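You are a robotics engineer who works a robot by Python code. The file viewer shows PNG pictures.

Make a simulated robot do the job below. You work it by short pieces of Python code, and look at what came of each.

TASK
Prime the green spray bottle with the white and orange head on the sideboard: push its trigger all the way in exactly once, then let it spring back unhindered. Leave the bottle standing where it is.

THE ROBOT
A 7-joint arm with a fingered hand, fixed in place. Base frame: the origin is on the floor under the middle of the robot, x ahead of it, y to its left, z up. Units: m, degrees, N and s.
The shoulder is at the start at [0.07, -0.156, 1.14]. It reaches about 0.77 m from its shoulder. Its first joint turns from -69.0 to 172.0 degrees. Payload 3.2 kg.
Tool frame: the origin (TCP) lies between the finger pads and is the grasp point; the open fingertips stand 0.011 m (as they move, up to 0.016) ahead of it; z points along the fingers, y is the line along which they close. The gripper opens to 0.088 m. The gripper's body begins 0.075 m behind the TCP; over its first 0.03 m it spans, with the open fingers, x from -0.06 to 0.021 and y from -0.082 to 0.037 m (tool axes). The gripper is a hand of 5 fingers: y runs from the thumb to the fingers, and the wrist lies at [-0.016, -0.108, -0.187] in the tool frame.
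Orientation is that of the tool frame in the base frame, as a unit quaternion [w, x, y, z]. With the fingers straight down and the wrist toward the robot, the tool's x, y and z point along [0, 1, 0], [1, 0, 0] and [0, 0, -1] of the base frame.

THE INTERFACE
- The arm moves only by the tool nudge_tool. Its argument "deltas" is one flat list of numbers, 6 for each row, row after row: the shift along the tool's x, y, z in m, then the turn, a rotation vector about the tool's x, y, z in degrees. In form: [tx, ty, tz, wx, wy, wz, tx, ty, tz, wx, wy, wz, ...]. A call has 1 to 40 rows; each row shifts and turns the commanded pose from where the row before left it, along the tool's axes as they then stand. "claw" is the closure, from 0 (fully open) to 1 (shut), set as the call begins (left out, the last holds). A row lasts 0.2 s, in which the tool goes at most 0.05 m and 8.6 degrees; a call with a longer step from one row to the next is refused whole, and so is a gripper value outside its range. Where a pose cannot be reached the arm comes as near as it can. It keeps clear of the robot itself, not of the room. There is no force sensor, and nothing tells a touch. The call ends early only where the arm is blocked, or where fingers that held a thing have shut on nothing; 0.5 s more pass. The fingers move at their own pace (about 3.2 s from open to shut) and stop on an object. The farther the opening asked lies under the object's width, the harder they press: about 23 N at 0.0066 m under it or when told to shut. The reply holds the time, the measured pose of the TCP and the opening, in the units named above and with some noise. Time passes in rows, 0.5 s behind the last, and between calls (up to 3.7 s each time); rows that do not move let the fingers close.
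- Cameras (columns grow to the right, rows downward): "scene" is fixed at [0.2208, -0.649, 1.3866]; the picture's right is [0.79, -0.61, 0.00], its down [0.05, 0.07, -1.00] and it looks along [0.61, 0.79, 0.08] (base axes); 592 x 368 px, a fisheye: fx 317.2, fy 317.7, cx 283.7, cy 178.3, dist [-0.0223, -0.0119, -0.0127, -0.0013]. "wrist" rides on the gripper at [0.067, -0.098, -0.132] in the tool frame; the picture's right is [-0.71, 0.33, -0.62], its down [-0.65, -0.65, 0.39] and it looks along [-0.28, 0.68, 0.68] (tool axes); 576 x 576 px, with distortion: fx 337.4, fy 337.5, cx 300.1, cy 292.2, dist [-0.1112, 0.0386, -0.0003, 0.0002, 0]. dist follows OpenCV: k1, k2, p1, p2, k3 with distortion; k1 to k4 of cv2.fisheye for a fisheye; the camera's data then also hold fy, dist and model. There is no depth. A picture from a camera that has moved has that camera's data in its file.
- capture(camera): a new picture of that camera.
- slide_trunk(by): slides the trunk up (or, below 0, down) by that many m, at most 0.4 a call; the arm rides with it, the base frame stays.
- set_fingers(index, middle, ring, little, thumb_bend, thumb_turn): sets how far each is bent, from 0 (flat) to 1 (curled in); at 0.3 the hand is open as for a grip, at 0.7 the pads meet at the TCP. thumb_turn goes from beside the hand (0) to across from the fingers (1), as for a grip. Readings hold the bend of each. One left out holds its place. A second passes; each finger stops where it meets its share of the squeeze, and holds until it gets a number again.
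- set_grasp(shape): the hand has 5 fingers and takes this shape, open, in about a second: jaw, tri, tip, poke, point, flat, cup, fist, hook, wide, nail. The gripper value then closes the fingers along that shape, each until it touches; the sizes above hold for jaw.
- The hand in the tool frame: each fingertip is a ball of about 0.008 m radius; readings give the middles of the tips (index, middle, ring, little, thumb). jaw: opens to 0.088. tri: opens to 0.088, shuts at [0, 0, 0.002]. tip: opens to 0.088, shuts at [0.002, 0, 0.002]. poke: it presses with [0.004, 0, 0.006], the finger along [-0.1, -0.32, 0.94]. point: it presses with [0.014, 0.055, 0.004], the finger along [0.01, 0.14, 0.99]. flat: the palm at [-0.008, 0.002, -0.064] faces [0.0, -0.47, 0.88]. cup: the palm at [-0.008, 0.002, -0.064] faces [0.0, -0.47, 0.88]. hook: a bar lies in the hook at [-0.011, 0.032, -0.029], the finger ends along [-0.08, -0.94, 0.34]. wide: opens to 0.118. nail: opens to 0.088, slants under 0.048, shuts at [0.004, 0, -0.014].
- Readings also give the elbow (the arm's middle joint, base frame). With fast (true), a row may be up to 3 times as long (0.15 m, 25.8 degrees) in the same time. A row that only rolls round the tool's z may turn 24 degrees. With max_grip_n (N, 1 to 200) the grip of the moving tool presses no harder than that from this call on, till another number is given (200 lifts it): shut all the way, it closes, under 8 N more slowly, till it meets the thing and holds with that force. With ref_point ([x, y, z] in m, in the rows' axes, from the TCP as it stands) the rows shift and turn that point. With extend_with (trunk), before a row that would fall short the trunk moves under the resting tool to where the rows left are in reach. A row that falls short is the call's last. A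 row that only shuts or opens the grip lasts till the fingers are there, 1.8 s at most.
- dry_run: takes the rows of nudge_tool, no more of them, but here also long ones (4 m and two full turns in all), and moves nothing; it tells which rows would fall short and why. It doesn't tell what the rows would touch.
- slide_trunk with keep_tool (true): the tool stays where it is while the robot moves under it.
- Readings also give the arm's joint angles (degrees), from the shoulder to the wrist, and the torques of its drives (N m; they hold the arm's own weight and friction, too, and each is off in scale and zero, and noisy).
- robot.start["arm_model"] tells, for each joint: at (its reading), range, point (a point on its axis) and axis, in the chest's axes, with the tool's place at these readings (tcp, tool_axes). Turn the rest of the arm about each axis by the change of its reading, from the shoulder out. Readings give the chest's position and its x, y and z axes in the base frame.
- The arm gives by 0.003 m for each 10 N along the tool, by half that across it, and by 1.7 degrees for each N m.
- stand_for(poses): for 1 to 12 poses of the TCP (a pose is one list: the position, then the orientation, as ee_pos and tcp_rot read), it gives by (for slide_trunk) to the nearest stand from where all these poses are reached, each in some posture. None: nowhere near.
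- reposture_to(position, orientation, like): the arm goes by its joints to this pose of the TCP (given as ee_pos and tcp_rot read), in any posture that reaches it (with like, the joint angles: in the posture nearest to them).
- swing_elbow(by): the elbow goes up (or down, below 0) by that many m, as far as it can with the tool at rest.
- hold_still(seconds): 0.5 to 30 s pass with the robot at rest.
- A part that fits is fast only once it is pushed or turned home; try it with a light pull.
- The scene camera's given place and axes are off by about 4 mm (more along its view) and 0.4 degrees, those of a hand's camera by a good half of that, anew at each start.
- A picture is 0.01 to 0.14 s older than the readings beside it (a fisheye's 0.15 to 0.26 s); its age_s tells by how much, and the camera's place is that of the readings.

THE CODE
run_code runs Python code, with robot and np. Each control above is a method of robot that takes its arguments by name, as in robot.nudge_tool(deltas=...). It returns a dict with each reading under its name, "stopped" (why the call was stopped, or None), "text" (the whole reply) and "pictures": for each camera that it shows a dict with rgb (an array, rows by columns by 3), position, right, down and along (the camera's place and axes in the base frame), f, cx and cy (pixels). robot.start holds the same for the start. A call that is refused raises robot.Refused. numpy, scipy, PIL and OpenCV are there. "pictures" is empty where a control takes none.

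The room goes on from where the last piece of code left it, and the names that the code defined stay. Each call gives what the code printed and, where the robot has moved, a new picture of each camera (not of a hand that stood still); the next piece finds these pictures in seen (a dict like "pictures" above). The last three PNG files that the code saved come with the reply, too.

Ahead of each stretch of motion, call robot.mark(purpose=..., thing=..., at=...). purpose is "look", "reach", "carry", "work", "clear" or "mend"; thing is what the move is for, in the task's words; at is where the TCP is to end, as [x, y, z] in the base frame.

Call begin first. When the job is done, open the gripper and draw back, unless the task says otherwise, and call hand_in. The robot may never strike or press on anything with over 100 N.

Request:
begin()

```text
The code runs in /workdir/runs/start0.
time_s: 0.0
ee_pos: [0.3508, -0.4146, 1.0547]
tcp_rot: [0.0, 0.707, 0.707, 0.0]
opening: 0.088
shape: jaw
bend: [0.3, 0.3, 0.3, 0.3, 0.3, 0.98]
fingertips: [[0.009, 0.0506, -0.0009], [-0.0098, 0.0523, 0.0034], [-0.0277, 0.0513, -0.0009], [-0.0466, 0.0469, -0.0195], [-0.0004, -0.054, 0.0023]]
joint angles: [122.3, 119.8, 88.8, 116.7, -90.3, -84.2, -3.2]
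joint torques: [2.27, -4.58, 6.71, 0.49, 0.1, 0.77, 0.12]
elbow: [-0.0144, -0.3858, 1.085]
trunk travel left (down, up): [-0.766, 0.074]
chest position: [-0.0, -0.0023, 1.1389]
chest axes: [[1.0, 0.0, 0.0002], [0.0, 1.0, 0.002], [-0.0002, -0.002, 1.0]]
at 0 s; pictures: scene, wrist
```

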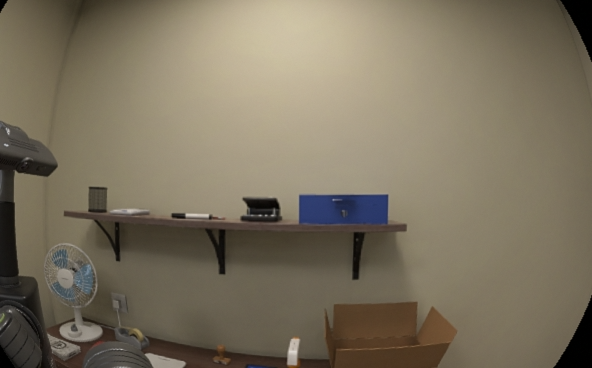

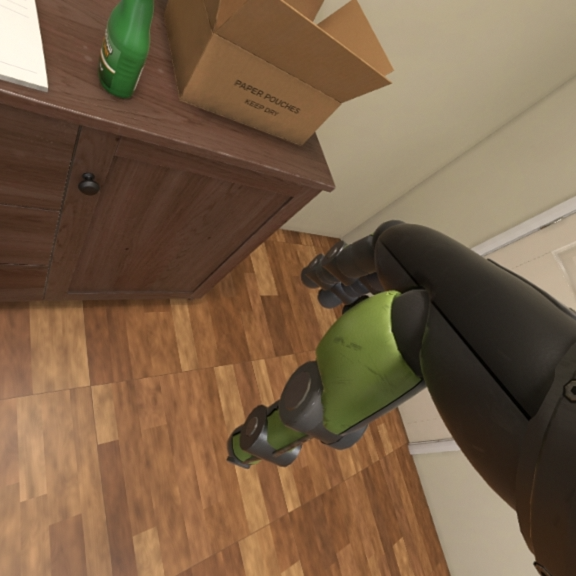

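```python
import numpy as np, cv2
from PIL import Image
s=robot.start
for k,v in s.items():
    if k!='pictures': print(k, v)
for c,p in s['pictures'].items():
    print(c,{k:(v if k!='rgb' else v.shape) for k,v in p.items()})
p=s['pictures']['scene']['rgb']
Image.fromarray(p[300:368,230:370]).resize((1120,544),Image.BICUBIC).save('a.png')
p=s['pictures']['wrist']['rgb']
Image.fromarray(p[0:200,0:300]).resize((1200,800),Image.BICUBIC).save('b.png')
```

```text
stopped None
text time_s: 0.0
ee_pos: [0.3508, -0.4146, 1.0547]
tcp_rot: [0.0, 0.707, 0.707, 0.0]
opening: 0.088
shape: jaw
bend: [0.3, 0.3, 0.3, 0.3, 0.3, 0.98]
fingertips: [[0.009, 0.0506, -0.0009], [-0.0098, 0.0523, 0.0034], [-0.0277, 0.0513, -0.0009], [-0.0466, 0.0469, -0.0195], [-0.0004, -0.054, 0.0023]]
joint angles: [122.3, 119.8, 88.8, 116.7, -90.3, -84.2, -3.2]
joint torques: [2.27, -4.58, 6.71, 0.49, 0.1, 0.77, 0.12]
elbow: [-0.0144, -0.3858, 1.085]
trunk travel left (down, up): [-0.766, 0.074]
chest position: [-0.0, -0.0023, 1.1389]
chest axes: [[1.0, 0.0, 0.0002], [0.0, 1.0, 0.002], [-0.0002, -0.002, 1.0]]
time_s 0.0
ee_pos [0.3508, -0.4146, 1.0547]
tcp_rot [0.0, 0.707, 0.707, 0.0]
opening 0.088
shape jaw
bend [0.3, 0.3, 0.3, 0.3, 0.3, 0.98]
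fingertips [[0.009, 0.0506, -0.0009], [-0.0098, 0.0523, 0.0034], [-0.0277, 0.0513, -0.0009], [-0.0466, 0.0469, -0.0195], [-0.0004, -0.054, 0.0023]]
joint angles [122.3, 119.8, 88.8, 116.7, -90.3, -84.2, -3.2]
joint torques [2.27, -4.58, 6.71, 0.49, 0.1, 0.77, 0.12]
elbow [-0.0144, -0.3858, 1.085]
trunk travel left (down, up) [-0.766, 0.074]
chest position [-0.0, -0.0023, 1.1389]
chest axes [[1.0, 0.0, 0.0002], [0.0, 1.0, 0.002], [-0.0002, -0.002, 1.0]]
arm_model {'at': [122.25, 119.84, 88.8, 116.74, -90.35, -84.18, -3.16], 'range': [[-66.0, 170.0], [-23.0, 147.0], [-147.0, 147.0], [2.0, 144.0], [-164.0, 164.0], [-115.0, 115.0], [-172.0, 172.0]], 'point': [[0.0703, -0.0878, 0.0004], [0.0703, -0.1534, 0.0005], [0.0389, -0.2181, -0.0191], [-0.0134, -0.3831, -0.0525], [0.0682, -0.4163, -0.0034], [0.2439, -0.4272, 0.1029], [0.277, -0.4274, 0.059]], 'axis': [[0.0, -1.0, 0.002], [0.5334, -0.0017, -0.8458], [-0.4209, -0.8679, -0.2637], [-0.5179, -0.0087, 0.8554], [0.8544, -0.0531, 0.5168], [-0.044, -0.9986, -0.0298], [0.6016, -0.0027, -0.7988]], 'slides': [False, False, False, False, False, False, False], 'tcp': [0.3516, -0.4116, -0.084], 'tool_axes': [[-0.0001, 1.0, -0.0034], [1.0, 0.0001, -0.0003], [-0.0003, -0.0034, -1.0]]}
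scene {'position': array([ 0.2208, -0.649 ,  1.3866]), 'right': array([ 0.7926, -0.6097,  0.    ]), 'down': array([ 0.0503,  0.0653, -0.9966]), 'along': array([0.6076, 0.7899, 0.0824]), 'f': 317.2, 'cx': 283.7, 'cy': 178.3, 'fy': 317.7, 'dist': array([-0.0223, -0.0119, -0.0127, -0.0013]), 'model': 'fisheye', 'age_s': 0.17, 'rgb': (368, 592, 3)}
wrist {'position': array([ 0.2531, -0.3479,  1.1859]), 'right': array([ 0.3331, -0.708 ,  0.6227]), 'down': array([-0.653 , -0.6497, -0.3892]), 'along': array([ 0.6801, -0.277 , -0.6787]), 'f': 337.4, 'cx': 300.1, 'cy': 292.2, 'fy': 337.5, 'dist': array([-0.1112,  0.0386, -0.0003,  0.0002,  0.    ]), 'model': 'radial', 'age_s': 0.051, 'rgb': (576, 576, 3)}
at 0 s; pictures: a.png, b.png
```

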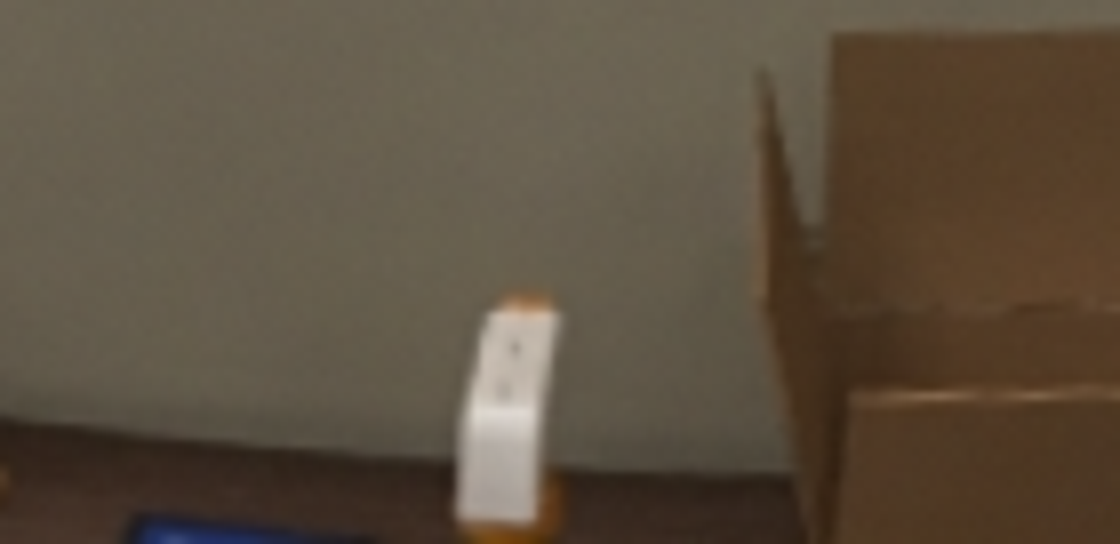

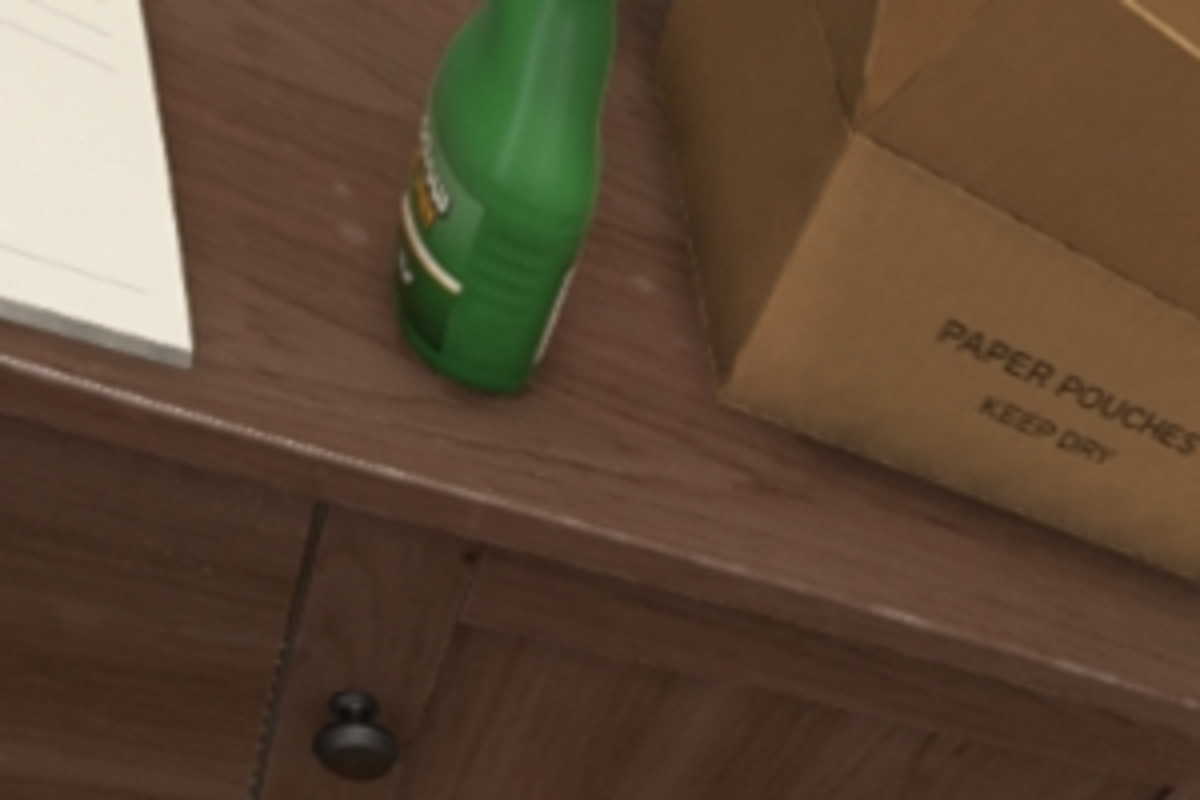

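```python
from scipy.spatial.transform import Rotation as Rot
np.set_printoptions(precision=4,suppress=True)
def K(p): return np.array([[p['f'],0,p['cx']],[0,p.get('fy',p['f']),p['cy']],[0,0,1.]])
def Rc(p):
    M=np.array([p['right'],p['down'],p['along']]).T
    u,_,vt=np.linalg.svd(M); return u@vt
def ray(p,u,v):
    pt=np.array([[[u,v]]],float)
    if p.get('model')=='fisheye': n=cv2.fisheye.undistortPoints(pt,K(p),np.array(p['dist']))[0,0]
    else: n=cv2.undistortPointsIter(pt,K(p),np.array(p['dist']),None,None,(3,100,1e-9))[0,0]
    d=Rc(p)@np.array([n[0],n[1],1]); return np.array(p['position']),d/np.linalg.norm(d)
def proj(p,X):
    X=np.atleast_2d(X); c=(X-np.array(p['position']))@Rc(p)
    if p.get('model')=='fisheye': return cv2.fisheye.projectPoints(c[None].astype(float),np.zeros(3),np.zeros(3),K(p),np.array(p['dist']))[0][0]
    return cv2.projectPoints(c.astype(float),np.zeros(3),np.zeros(3),K(p),np.array(p['dist']))[0][:,0]
def tri(rs):
    A=np.zeros((3,3));b=np.zeros(3)
    for o,d in rs:
        M=np.eye(3)-np.outer(d,d);A+=M;b+=M@o
    X=np.linalg.solve(A,b)
    return X,[np.linalg.norm(np.cross(X-o,d)) for o,d in rs]
def atz(r,z): o,d=r; return o+d*(z-o[2])/d[2]
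S0=s['pictures']['scene'];W0=s['pictures']['wrist']
for uv in [(295.5,337),(293,351),(292,365),(294,363)]:
    r=ray(S0,*uv); print(uv,r[1],[atz(r,z) for z in (0.95,1.0,1.05,1.1)])
for uv in [(118,85),(137,0),(124,98),(180,101),(302,146),(335,187),(0,89)]:
    r=ray(W0,*uv); print(uv,r[1],[atz(r,z) for z in (0.75,0.8,0.85,0.9,0.95)])
for uv in [(200,297),(45,298),(280,229)]:
    print(uv,atz(ray(W0,*uv),0))
Image.fromarray(S0['rgb']).resize((1776,1104),Image.BICUBIC).save('a.png')
```

```text
(295.5, 337) [ 0.5847  0.7012 -0.408 ] [array([0.8464, 0.1013, 0.95  ]), array([0.7748, 0.0154, 1.    ]), array([ 0.7031, -0.0706,  1.05  ]), array([ 0.6315, -0.1565,  1.1   ])]
(293, 351) [ 0.5668  0.6908 -0.4489] [array([0.7721, 0.0229, 0.95  ]), array([ 0.709, -0.054,  1.   ]), array([ 0.6459, -0.131 ,  1.05  ]), array([ 0.5827, -0.2079,  1.1   ])]
(292, 365) [ 0.5514  0.6759 -0.4891] [array([ 0.713 , -0.0456,  0.95  ]), array([ 0.6566, -0.1147,  1.    ]), array([ 0.6003, -0.1838,  1.05  ]), array([ 0.5439, -0.2529,  1.1   ])]
(294, 363) [ 0.558   0.6746 -0.4833] [array([ 0.7248, -0.0396,  0.95  ]), array([ 0.6671, -0.1094,  1.    ]), array([ 0.6094, -0.1792,  1.05  ]), array([ 0.5516, -0.249 ,  1.1   ])]
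(118, 85) [ 0.6903  0.4188 -0.5899] [array([ 0.7632, -0.0384,  0.75  ]), array([ 0.7047, -0.0739,  0.8   ]), array([ 0.6462, -0.1094,  0.85  ]), array([ 0.5876, -0.1449,  0.9   ]), array([ 0.5291, -0.1804,  0.95  ])]
(137, 0) [ 0.7618  0.4789 -0.4363] [array([1.0142, 0.1306, 0.75  ]), array([0.9269, 0.0757, 0.8   ]), array([0.8396, 0.0208, 0.85  ]), array([ 0.7523, -0.0341,  0.9   ]), array([ 0.665, -0.089,  0.95 ])]
(124, 98) [ 0.69    0.3949 -0.6066] [array([ 0.7489, -0.0642,  0.75  ]), array([ 0.692 , -0.0967,  0.8   ]), array([ 0.6352, -0.1293,  0.85  ]), array([ 0.5783, -0.1618,  0.9   ]), array([ 0.5214, -0.1944,  0.95  ])]
(180, 101) [ 0.7725  0.3049 -0.557 ] [array([ 0.8577, -0.1093,  0.75  ]), array([ 0.7883, -0.1367,  0.8   ]), array([ 0.719, -0.164,  0.85 ]), array([ 0.6496, -0.1914,  0.9   ]), array([ 0.5803, -0.2188,  0.95  ])]
(302, 146) [ 0.8878  0.0056 -0.4602] [array([ 1.094 , -0.3426,  0.75  ]), array([ 0.9975, -0.3432,  0.8   ]), array([ 0.9011, -0.3438,  0.85  ]), array([ 0.8046, -0.3444,  0.9   ]), array([ 0.7082, -0.345 ,  0.95  ])]
(335, 187) [ 0.8739 -0.1388 -0.4658] [array([ 1.0709, -0.4778,  0.75  ]), array([ 0.9771, -0.4629,  0.8   ]), array([ 0.8833, -0.448 ,  0.85  ]), array([ 0.7895, -0.4331,  0.9   ]), array([ 0.6957, -0.4182,  0.95  ])]
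(0, 89) [ 0.5107  0.5415 -0.6678] [array([0.5865, 0.0056, 0.75  ]), array([ 0.5483, -0.035 ,  0.8   ]), array([ 0.51  , -0.0755,  0.85  ]), array([ 0.4718, -0.116 ,  0.9   ]), array([ 0.4335, -0.1566,  0.95  ])]
(200, 297) [ 1.0305 -0.4489  0.    ]
(45, 298) [ 0.6548 -0.0696  0.    ]
(280, 229) [ 1.6976 -0.5554  0.    ]
at 0 s; pictures: a.png
```

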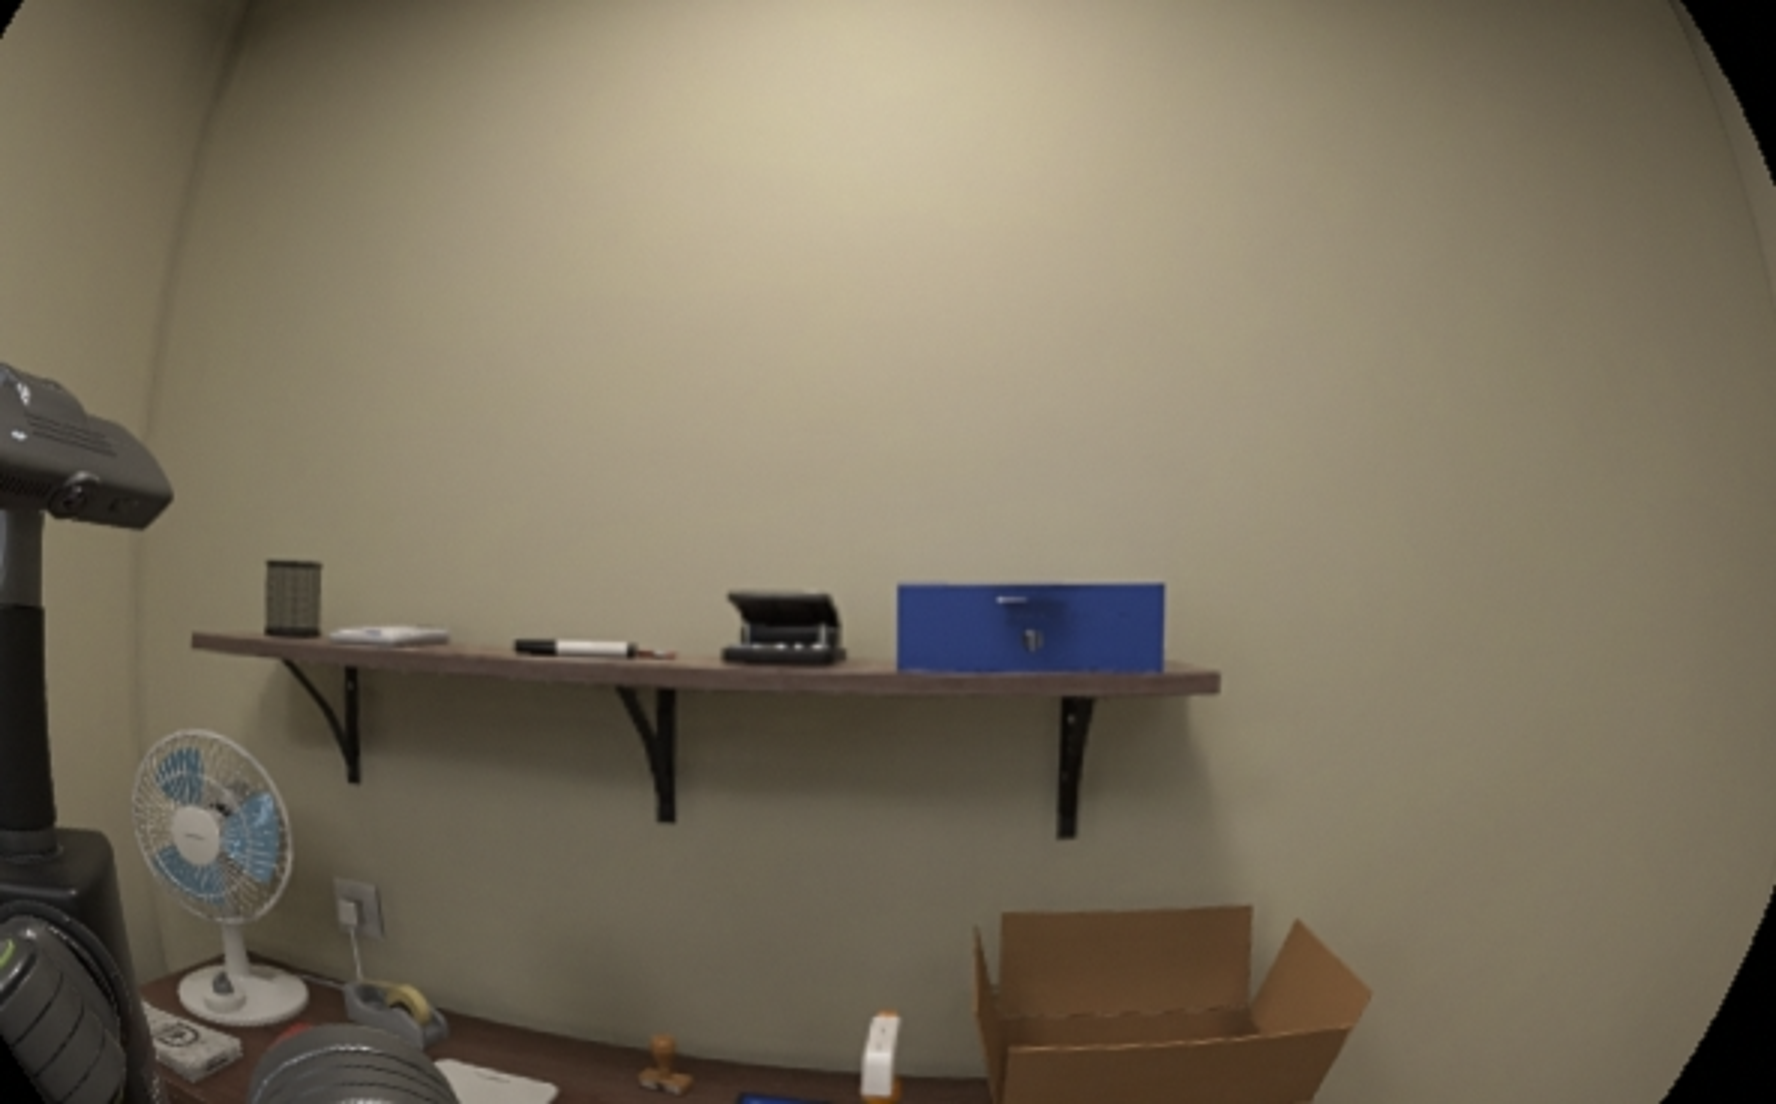

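```python
def avg(cam,n=6):
    ps=[robot.capture(camera=cam)['pictures'][cam] for _ in range(n)]
    p=dict(ps[-1]); p['rgb']=np.mean([q['rgb'].astype(float) for q in ps],0)
    for k in ('position','right','down','along'): p[k]=np.mean([q[k] for q in ps],0)
    return p
def crop(p,x0,y0,x1,y1,sc,name,gain=1.0,pts=None,grid=None):
    im=np.clip(np.asarray(p['rgb'],float)[y0:y1,x0:x1]*gain,0,255).astype(np.uint8)
    im=cv2.resize(im,None,fx=sc,fy=sc,interpolation=cv2.INTER_CUBIC)
    if grid:
        for x in range((x0//grid+1)*grid,x1,grid):
            X=int((x-x0+0.5)*sc); cv2.line(im,(X,0),(X,8),(0,255,255),1); cv2.putText(im,str(x),(X-12,20),0,0.4,(0,255,255),1)
            for y in range((y0//grid+1)*grid,y1,grid):
                cv2.circle(im,(X,int((y-y0+0.5)*sc)),1,(0,255,255),-1)
        for y in range((y0//grid+1)*grid,y1,grid):
            Y=int((y-y0+0.5)*sc); cv2.line(im,(0,Y),(8,Y),(0,255,255),1); cv2.putText(im,str(y),(10,Y+4),0,0.4,(0,255,255),1)
    if pts is not None:
        for u,v in pts: cv2.circle(im,(int((u-x0+0.5)*sc),int((v-y0+0.5)*sc)),2,(255,0,255),-1)
    Image.fromarray(im).save(name); return im
r=robot.capture(camera='scene'); print(r['text'])
S1=avg('scene',5)
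crop(S1,270,290,470,368,7,'a.png',1.3,grid=10)
crop(W0,80,0,410,200,4,'b.png',1.2,grid=20)
print(tri([ray(S0,336,349),ray(W0,213,32)]))
print(tri([ray(S0,449,343),ray(W0,392,83)]))
print(tri([ray(S0,457,331),ray(W0,393,70)]))
print(tri([ray(S0,433,306),ray(W0,357,0)]))
```

```text
taken
(array([ 0.8074, -0.1178,  0.959 ]), [np.float64(0.0335983171328275), np.float64(0.033598317132827515)])
(array([ 0.933 , -0.3829,  1.0411]), [np.float64(0.0046727203990975736), np.float64(0.0046727203990974886)])
(array([ 1.0178, -0.3702,  1.04  ]), [np.float64(0.004263735650829333), np.float64(0.00426373565082946)])
(array([ 1.1757, -0.2134,  1.0436]), [np.float64(0.0024343148955307294), np.float64(0.00243431489553077)])
at 0 s; pictures: a.png, b.png
```

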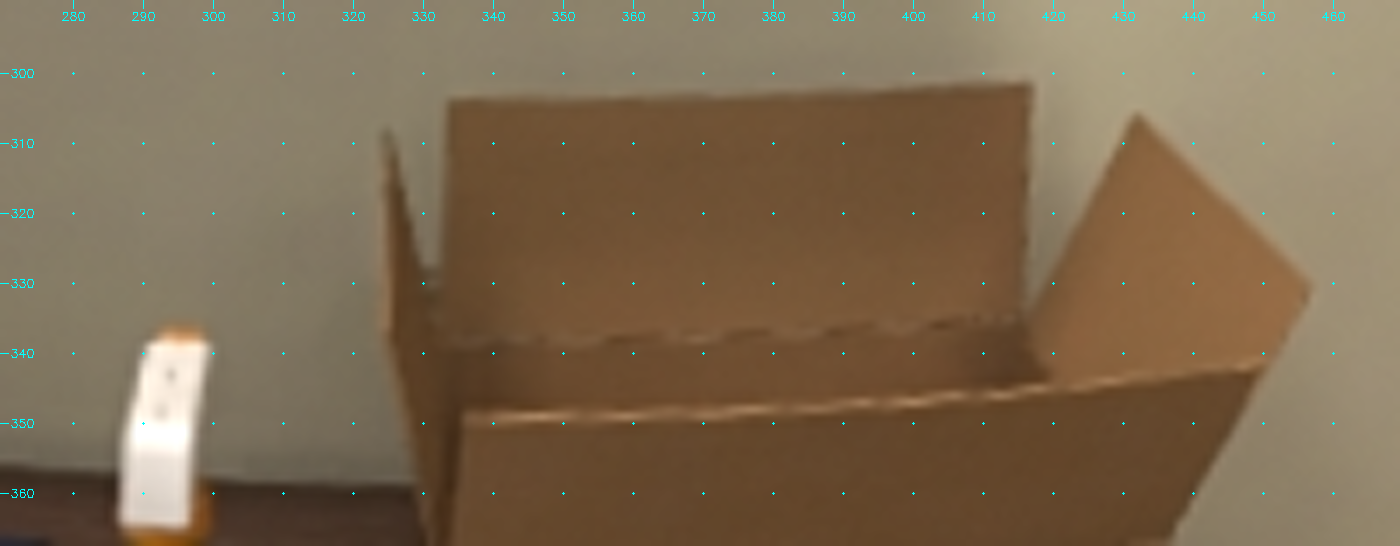

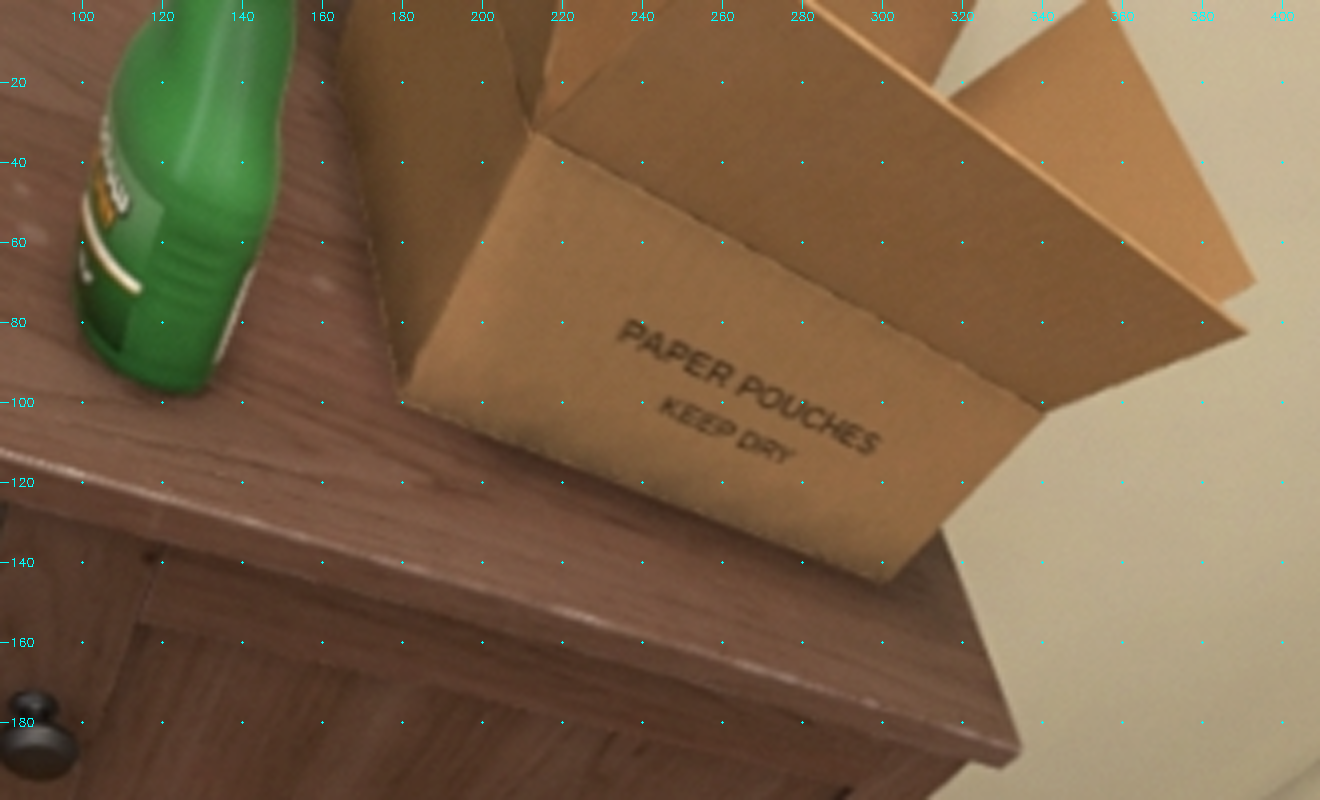

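```python
from scipy.spatial.transform import Slerp
from scipy.optimize import least_squares
for uv in [(325,337),(336,349),(324.5,308)]: print(atz(ray(S0,*uv),1.04))
def q2R(q): return Rot.from_quat([q[1],q[2],q[3],q[0]]).as_matrix()
def R2q(R):
    q=Rot.from_matrix(R).as_quat(); return [float(q[3]),float(q[0]),float(q[1]),float(q[2])]
AM=s['arm_model']
def fk(q,chest=np.array([0,-0.0023,1.1389])):
    R=np.eye(3);t=np.zeros(3);pts=[]
    for i in range(7):
        p=np.array(AM['point'][i]);a=np.array(AM['axis'][i]);a/=np.linalg.norm(a)
        pts.append(R@p+t+chest)
        Ri=Rot.from_rotvec(a*np.radians(q[i]-AM['at'][i])).as_matrix()
        t=t+R@(p-Ri@p);R=R@Ri
    return R@np.array(AM['tcp'])+t+chest,R@np.array(AM['tool_axes']).T,np.array(pts)
def rows_from(poses):
    out=[]
    for (p0,R0),(p1,R1) in zip(poses[:-1],poses[1:]):
        out+=list(R0.T@(p1-p0))+list(np.degrees(Rot.from_matrix(R0.T@R1).as_rotvec()))
    return [float(x) for x in out]
def line(p0,R0,p1,R1,step=0.03,rstep=6,n=None):
    ang=np.degrees(Rot.from_matrix(R0.T@R1).magnitude())
    n=n or max(1,int(np.ceil(max(np.linalg.norm(p1-p0)/step,ang/rstep))))
    sl=Slerp([0,1],Rot.from_matrix([R0,R1]))
    return [(p0+(p1-p0)*t,sl(t).as_matrix()) for t in np.linspace(0,1,n+1)]
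def frame(az,a):
    az=np.radians(az);a=np.radians(a)
    n=np.array([np.cos(az),np.sin(az),0]);l=np.array([-np.sin(az),np.cos(az),0]);u=np.array([0,0,1.])
    z=-l*np.cos(a)-u*np.sin(a); return np.array([np.cross(n,z),n,z]).T
P0=np.array(s['ee_pos']);R0=q2R(s['tcp_rot'])
G=np.array([0.715,-0.053,0.97])
for a in (0,20,40,60):
    R=frame(43,a); pre=G-0.11*R[:,2]
    poses=line(P0,R0,pre,R)+line(pre,R,G,R)[1:]
    print(a,len(poses),robot.dry_run(deltas=rows_from(poses))['text'])
camt=R0.T@(W0['position']-P0); camR=R0.T@Rc(W0)
def wcam(p,R):
    c=dict(W0);c['position']=p+R@camt;M=R@camR;c['right'],c['down'],c['along']=M.T;return c
R=frame(43,20); pre=G-0.11*R[:,2]
for p,Rr in line(P0,R0,pre,R):
    c=wcam(p,Rr);print(p,c['position'],proj(c,[G+[0,0,0.03]])[0].round(),np.linalg.norm(G-c['position']).round(3))
```

```text
[ 0.7742 -0.1043  1.04  ]
[ 0.7406 -0.1758  1.04  ]
[0.9452 0.0711 1.04  ]
0 23 every row is in reach
fingertips at the last pose, as now bent (base frame): [[0.751, -0.018, 0.961], [0.755, -0.02, 0.98], [0.752, -0.017, 0.998], [0.736, -0.006, 1.016], [0.678, -0.091, 0.97]]
20 23 every row is in reach
fingertips at the last pose, as now bent (base frame): [[0.749, -0.016, 0.962], [0.758, -0.022, 0.979], [0.759, -0.024, 0.997], [0.748, -0.019, 1.02], [0.678, -0.091, 0.97]]
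40 23 every row is in reach
fingertips at the last pose, as now bent (base frame): [[0.747, -0.015, 0.964], [0.759, -0.024, 0.976], [0.764, -0.031, 0.992], [0.759, -0.032, 1.018], [0.678, -0.091, 0.969]]
60 23 every row is in reach
fingertips at the last pose, as now bent (base frame): [[0.747, -0.013, 0.967], [0.761, -0.025, 0.973], [0.769, -0.036, 0.985], [0.77, -0.043, 1.011], [0.678, -0.09, 0.969]]
[ 0.3508 -0.4146  1.0547] [ 0.2531 -0.3479  1.1859] [152. -73.] 0.589
[ 0.3671 -0.3903  1.0521] [ 0.2637 -0.319   1.1763] [178. -60.] 0.563
[ 0.3834 -0.366   1.0495] [ 0.2743 -0.2908  1.1662] [203. -44.] 0.538
[ 0.3998 -0.3417  1.0469] [ 0.2849 -0.2633  1.1558] [226. -26.] 0.514
[ 0.4161 -0.3174  1.0442] [ 0.2957 -0.2365  1.1451] [246.  -6.] 0.49
[ 0.4324 -0.2932  1.0416] [ 0.3066 -0.2105  1.134 ] [265.  16.] 0.467
[ 0.4487 -0.2689  1.039 ] [ 0.3176 -0.1852  1.1228] [281.  40.] 0.446
[ 0.465  -0.2446  1.0364] [ 0.3289 -0.1606  1.1114] [294.  65.] 0.425
[ 0.4813 -0.2203  1.0338] [ 0.3404 -0.1368  1.0998] [305.  92.] 0.405
[ 0.4977 -0.196   1.0312] [ 0.3521 -0.1137  1.0882] [313. 120.] 0.386
[ 0.514  -0.1717  1.0285] [ 0.3641 -0.0914  1.0766] [318. 149.] 0.369
[ 0.5303 -0.1474  1.0259] [ 0.3765 -0.0698  1.065 ] [320. 179.] 0.352
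[ 0.5466 -0.1231  1.0233] [ 0.3892 -0.0489  1.0536] [319. 209.] 0.336
[ 0.5629 -0.0988  1.0207] [ 0.4022 -0.0288  1.0423] [315. 240.] 0.322
[ 0.5792 -0.0746  1.0181] [ 0.4156 -0.0092  1.0312] [308. 272.] 0.309
[ 0.5956 -0.0503  1.0155] [0.4294 0.0096 1.0203] [297. 305.] 0.297
[ 0.6119 -0.026   1.0129] [0.4437 0.0279 1.0098] [282. 338.] 0.286
[ 0.6282 -0.0017  1.0102] [0.4583 0.0456 0.9996] [264. 373.] 0.277
[0.6445 0.0226 1.0076] [0.4734 0.0628 0.9898] [241. 409.] 0.269
at 0 s; pictures: scene, wrist
```

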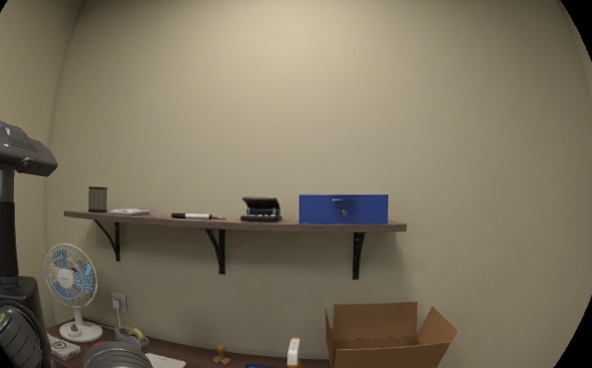

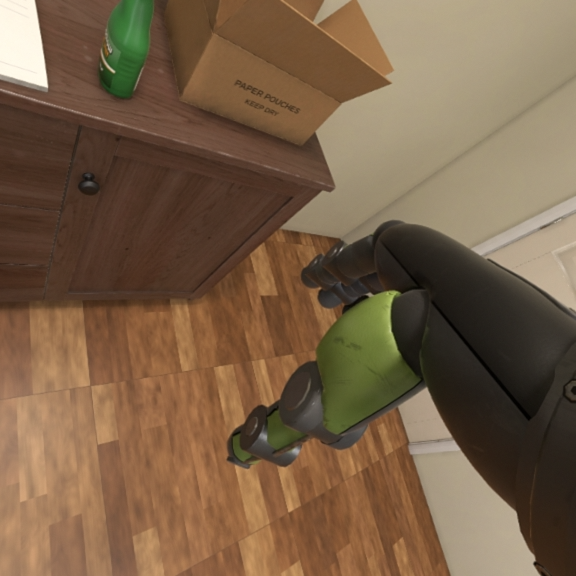

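```python
Rg=frame(43,20); pre=G-0.11*Rg[:,2]
sl=Slerp([0,1],Rot.from_matrix([R0,Rg]))
P1=np.array([0.505,-0.105,1.025]);R1=sl(0.66).as_matrix()
cur=[P0,R0]
log=[]
def go(poses,**kw):
    global cur
    r=robot.nudge_tool(deltas=rows_from(poses),**kw)
    cur=[poses[-1][0],poses[-1][1]]
    log.append(r);print(r['text'])
    print('err',np.array(r['ee_pos'])-cur[0],np.degrees(Rot.from_matrix(cur[1].T@q2R(r['tcp_rot'])).as_rotvec()))
    return r
print(proj(wcam(P1,R1),[G,G+[0,0,0.05],[0.7,-0.065,0.8]]))
robot.mark(purpose='reach',thing='green spray bottle',at=[float(x) for x in G])
r=go(line(P0,R0,P1,R1,step=0.035,rstep=7))
W1=avg('wrist',4)
crop(W1,0,0,576,576,2,'a.png',1.1,grid=50)
```

```text
[[295.4089 222.8331]
 [340.5705 227.2112]
 [153.3028 221.7677]]
time_s: 2.5
ee_pos: [0.5064, -0.1043, 1.0236]
tcp_rot: [0.365, 0.486, 0.778, -0.158]
opening: 0.088
shape: jaw
bend: [0.3, 0.3, 0.3, 0.3, 0.3, 0.98]
fingertips: [[0.009, 0.0506, -0.0009], [-0.0098, 0.0523, 0.0034], [-0.0277, 0.0513, -0.0009], [-0.0466, 0.0469, -0.0195], [-0.0004, -0.054, 0.0023]]
joint angles: [109.6, 52.7, 73.6, 130.1, -143.0, -84.2, 40.4]
joint torques: [9.21, 0.22, 6.86, -1.1, -0.94, -0.18, 0.19]
elbow: [0.2326, -0.3362, 1.1924]
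joints allow a turn about the tool's z of: [120.0, -210.0]
trunk travel left (down, up): [-0.766, 0.074]
chest position: [0.0017, -0.0014, 1.1391]
chest axes: [[1.0, -0.0001, -0.0008], [0.0001, 1.0, 0.0009], [0.0008, -0.0009, 1.0]]
err [ 0.0014  0.0007 -0.0014] [-0.0218 -0.0857  0.1662]
at 3 s; pictures: scene, wrist, a.png
```

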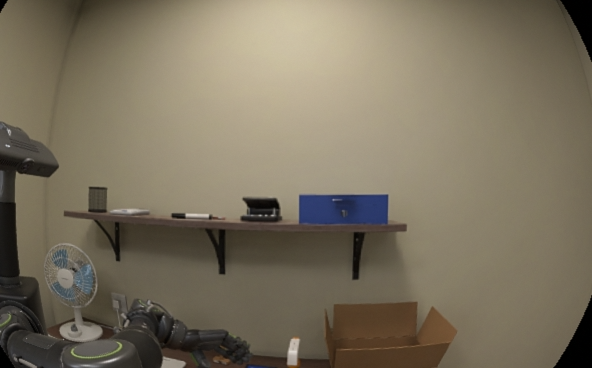

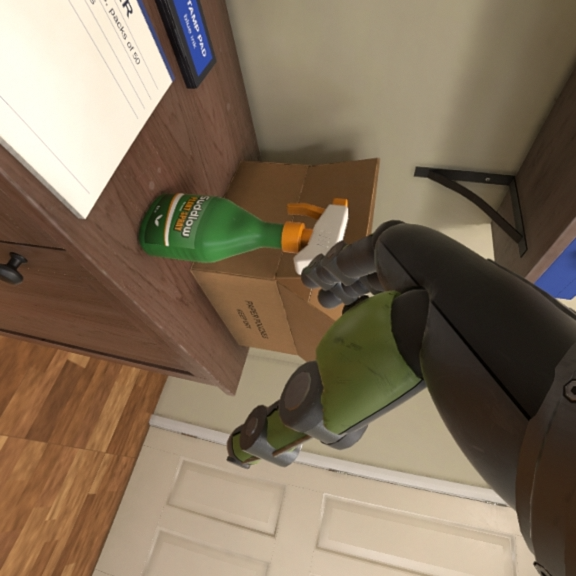

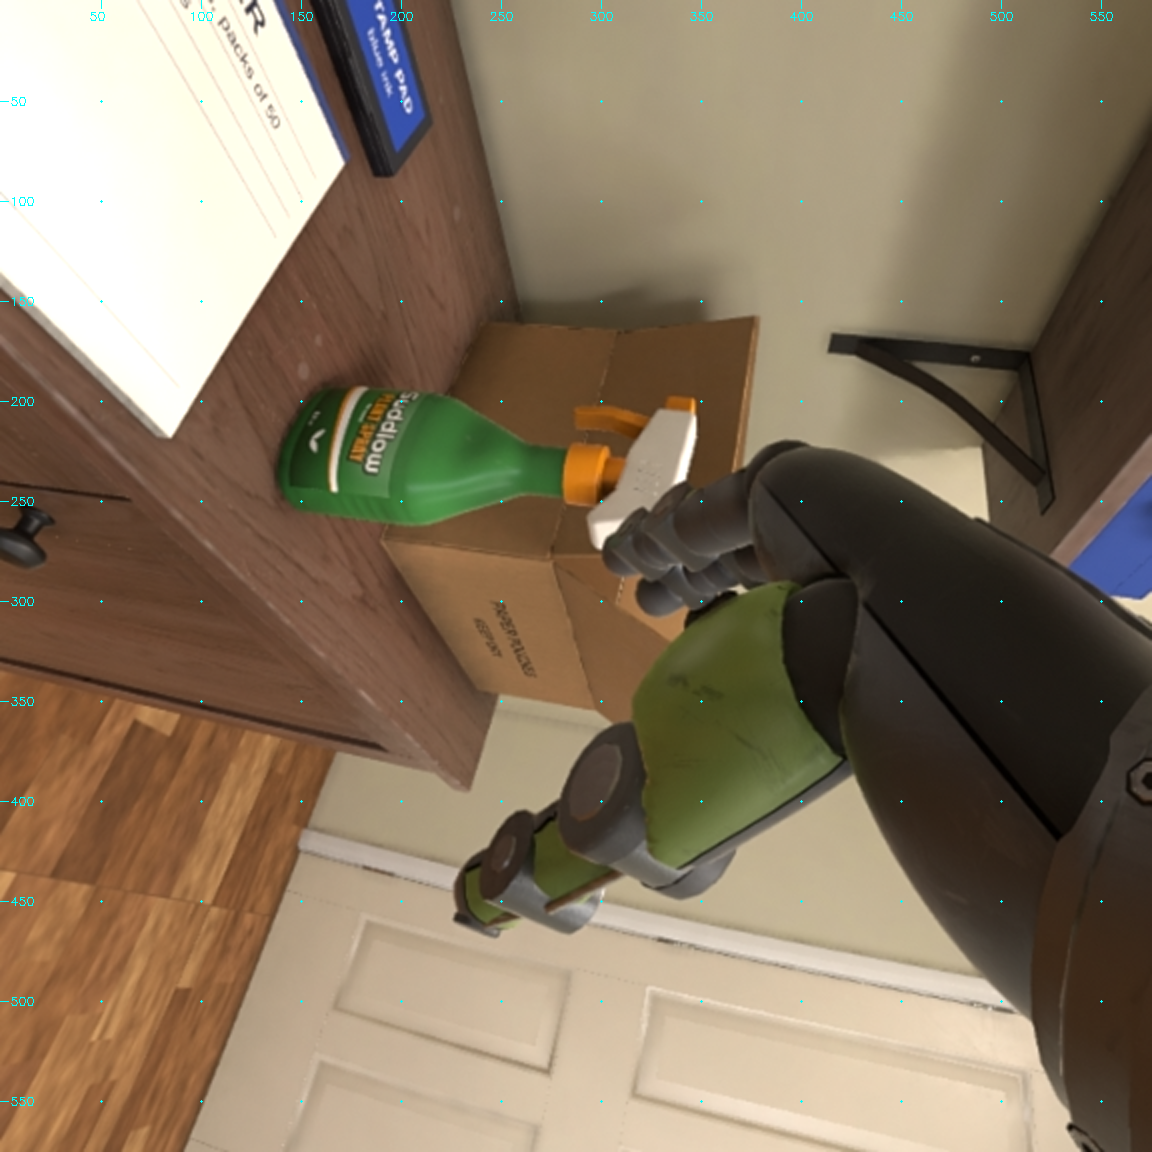

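```python
crop(W1,255,185,365,285,10,'a.png',1.0,grid=10)
crop(S1,275,328,315,368,20,'b.png',1.1,grid=5)
print(W1['position'])
```

```text
[ 0.3482 -0.0304  1.0542]
at 3 s; pictures: a.png, b.png
```

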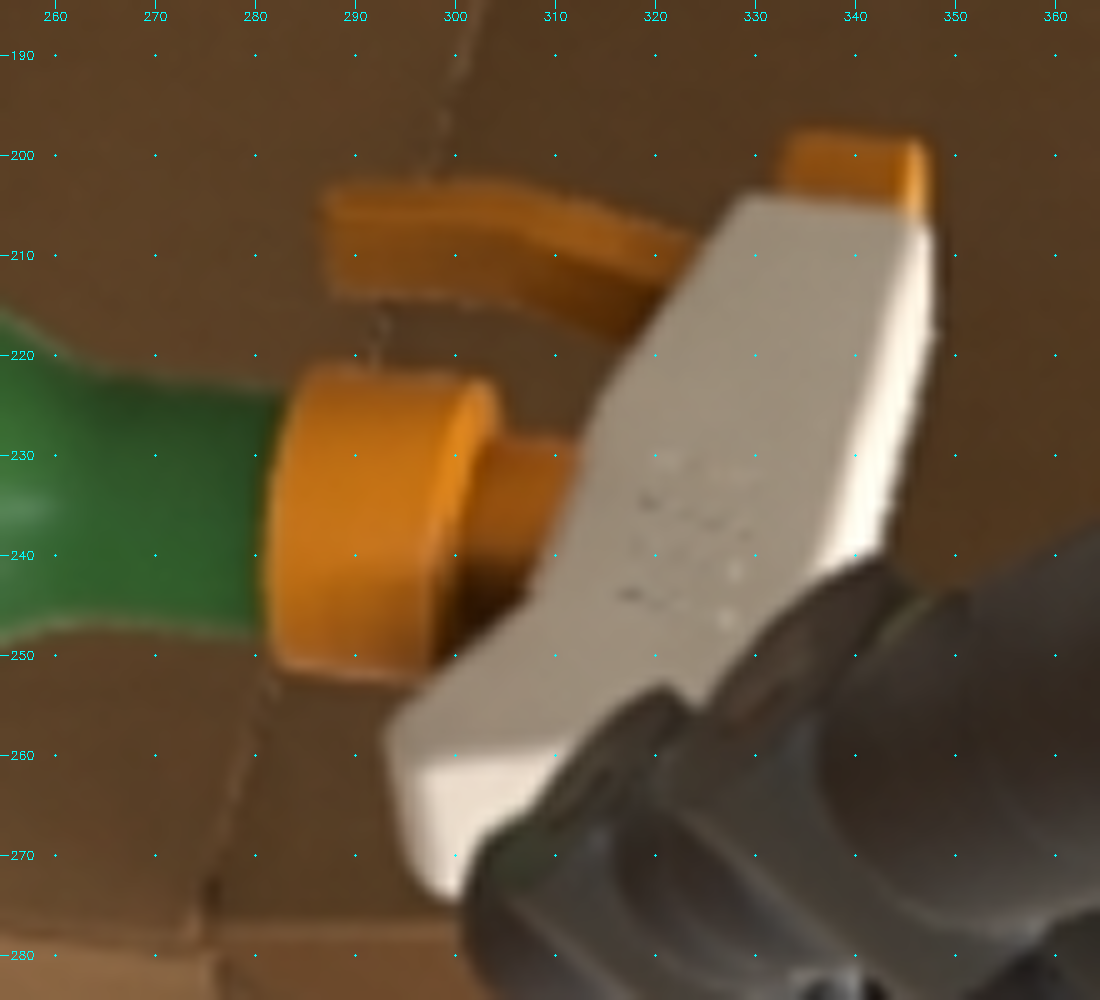

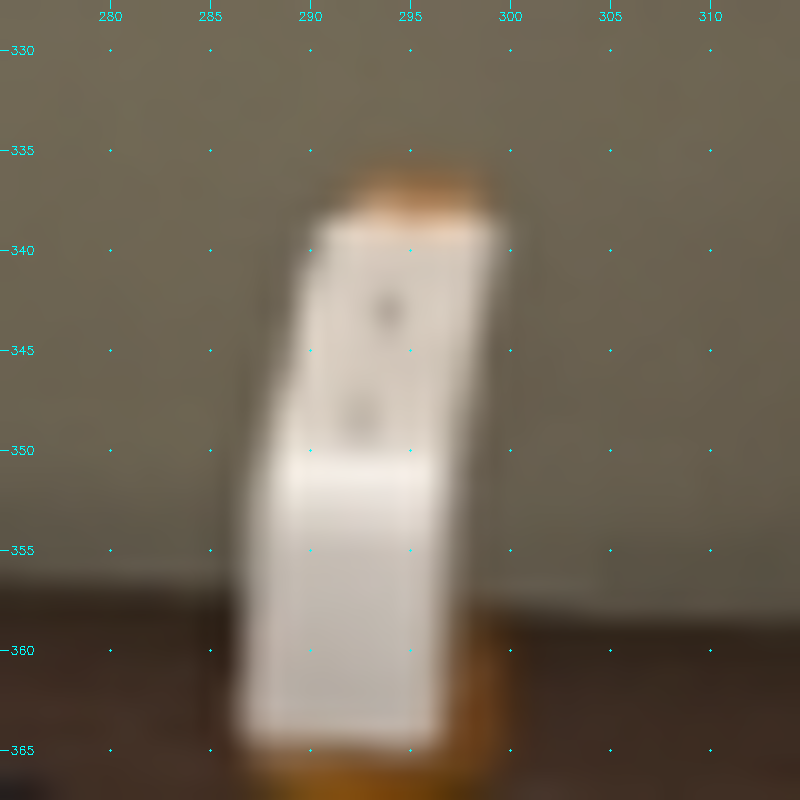

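```python
for nm,a,b in [('rear bot L',(286.5,364.7),(295,260)),('rear bot R',(296.6,364.7),(297,274)),('front top L',(290.3,338.6),(345,206)),('front top R',(299.6,338.6),(348,217)),('noz L',(292,336.4),(345,198.5)),('collar top',(293.6,361.5),(301,238))]:
    print(nm,tri([ray(S1,*a),ray(W1,*b)]))
def xy_int(r1,r2):
    A=np.array([r1[1][:2],-r2[1][:2]]).T;t=np.linalg.solve(A,(r2[0]-r1[0])[:2]);return r1[0]+t[0]*r1[1],r2[0]+t[1]*r2[1]
print(xy_int(ray(W1,291,237),ray(W0,137.5,0)))
print(xy_int(ray(W1,291,237),ray(S1,293.6,362)))
for nm,a,b in [('carton FL top',(212.5,32),(275.5,279)),('carton FL bot',(180,100),(191.5,268.5)),('paper',(47.5,88),(83,218.5))]:
    print(nm,tri([ray(W0,*a),ray(W1,*b)]))
print(tri([ray(S1,324.5,308),ray(W1,378,158)]))
```

```text
rear bot L (array([ 0.6634, -0.0851,  0.9845]), [np.float64(0.000939915886158559), np.float64(0.0009399158861585826)])
rear bot R (array([ 0.6816, -0.1021,  0.9845]), [np.float64(0.001822214800889843), np.float64(0.0018222148008898273)])
front top L (array([ 0.7202, -0.0295,  1.0232]), [np.float64(0.002580138251642396), np.float64(0.002580138251642149)])
front top R (array([ 0.741 , -0.0424,  1.0241]), [np.float64(0.00037051860232461783), np.float64(0.0003705186023248756)])
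noz L (array([ 0.7333, -0.0209,  1.0222]), [np.float64(0.0037060670344808253), np.float64(0.003706067034480932)])
collar top (array([ 0.6993, -0.0685,  0.9783]), [np.float64(0.00201181068611254), np.float64(0.002011810686112401)])
(array([ 0.6998, -0.0677,  0.9691]), array([ 0.6998, -0.0677,  0.9306]))
(array([ 0.7002, -0.0678,  0.969 ]), array([ 0.7002, -0.0678,  0.9738]))
carton FL top (array([ 0.7826, -0.1351,  0.9336]), [np.float64(0.0018478042713195397), np.float64(0.0018478042713198268)])
carton FL bot (array([ 0.7857, -0.1369,  0.8026]), [np.float64(0.0006904410987468512), np.float64(0.000690441098746792)])
paper (array([ 0.5898, -0.0569,  0.8095]), [np.float64(0.002023691743081209), np.float64(0.0020236917430816654)])
(array([0.9247, 0.0499, 1.0484]), [np.float64(0.0015856044563481765), np.float64(0.0015856044563479982)])
at 3 s; pictures: none, as the robot has not moved
```

```python
C=np.array([0.700,-0.0678,0]);az=45
def BF(az):
    a=np.radians(az);return np.array([[np.cos(a),np.sin(a),0],[-np.sin(a),np.cos(a),0],[0,0,1]]).T
B=BF(az)
def onplane(p,u,v,l=0):
    o,d=ray(p,u,v);o=B.T@(o-C);d=B.T@d;return o+d*(l-o[1])/d[1]
def rect(p,l,name,n0=-0.07,n1=0.08,z0=0.91,z1=1.04,sc=7000,gain=1):
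    ns=np.arange(n0,n1,1/sc);zs=np.arange(z1,z0,-1/sc)
    N,Z=np.meshgrid(ns,zs);X=C+np.stack([N,np.full_like(N,l),Z],-1).reshape(-1,3)@B.T
    uv=proj(p,X).reshape(*N.shape,2).astype(np.float32)
    im=cv2.remap(np.clip(np.asarray(p['rgb'],float)*gain,0,255).astype(np.uint8),uv[...,0],uv[...,1],cv2.INTER_CUBIC)
    for n in np.arange(n0,n1,0.01):
        cv2.putText(im,'%d'%round(n*1000),(int((n-n0)*sc)-8,14),0,0.4,(0,255,255),1)
        for z in np.arange(z0,z1,0.01): cv2.circle(im,(int((n-n0)*sc),int((z1-z)*sc)),2,(0,255,255),-1)
    for z in np.arange(z0,z1,0.01): cv2.putText(im,'%d'%round(z*1000),(4,int((z1-z)*sc)),0,0.4,(0,255,255),1)
    Image.fromarray(im).save(name);return im
rect(W1,0.006,'a.png');rect(W1,0.012,'b.png')
for uv in [(287,203),(287,207.7),(305,202.6),(305,207.6),(324,208)]: print(uv,onplane(W1,*uv,0.006))
for uv in [(288,214),(305,215),(317,219)]: print(uv,onplane(W1,*uv,-0.006))
def width(p,a,b,X):
    return np.linalg.norm(ray(p,*a)[1]-ray(p,*b)[1])*np.linalg.norm(X-p['position'])
print(width(W1,(293,221.7),(290,252.3),C+[0,0,0.969]),width(W1,(275,222.6),(273,247.6),C+[0,0,0.95]))
```

```text
(287, 203) [0.0434 0.006  0.955 ]
(287, 207.7) [0.0362 0.006  0.9568]
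(305, 202.6) [0.0463 0.006  0.9752]
(305, 207.6) [0.0387 0.006  0.9768]
(324, 208) [0.0406 0.006  0.9978]
(288, 214) [ 0.038  -0.006   0.9559]
(305, 215) [ 0.0389 -0.006   0.9758]
(317, 219) [ 0.0345 -0.006   0.9905]
0.0325381901465262 0.026828432389701277
at 3 s; pictures: a.png, b.png
```

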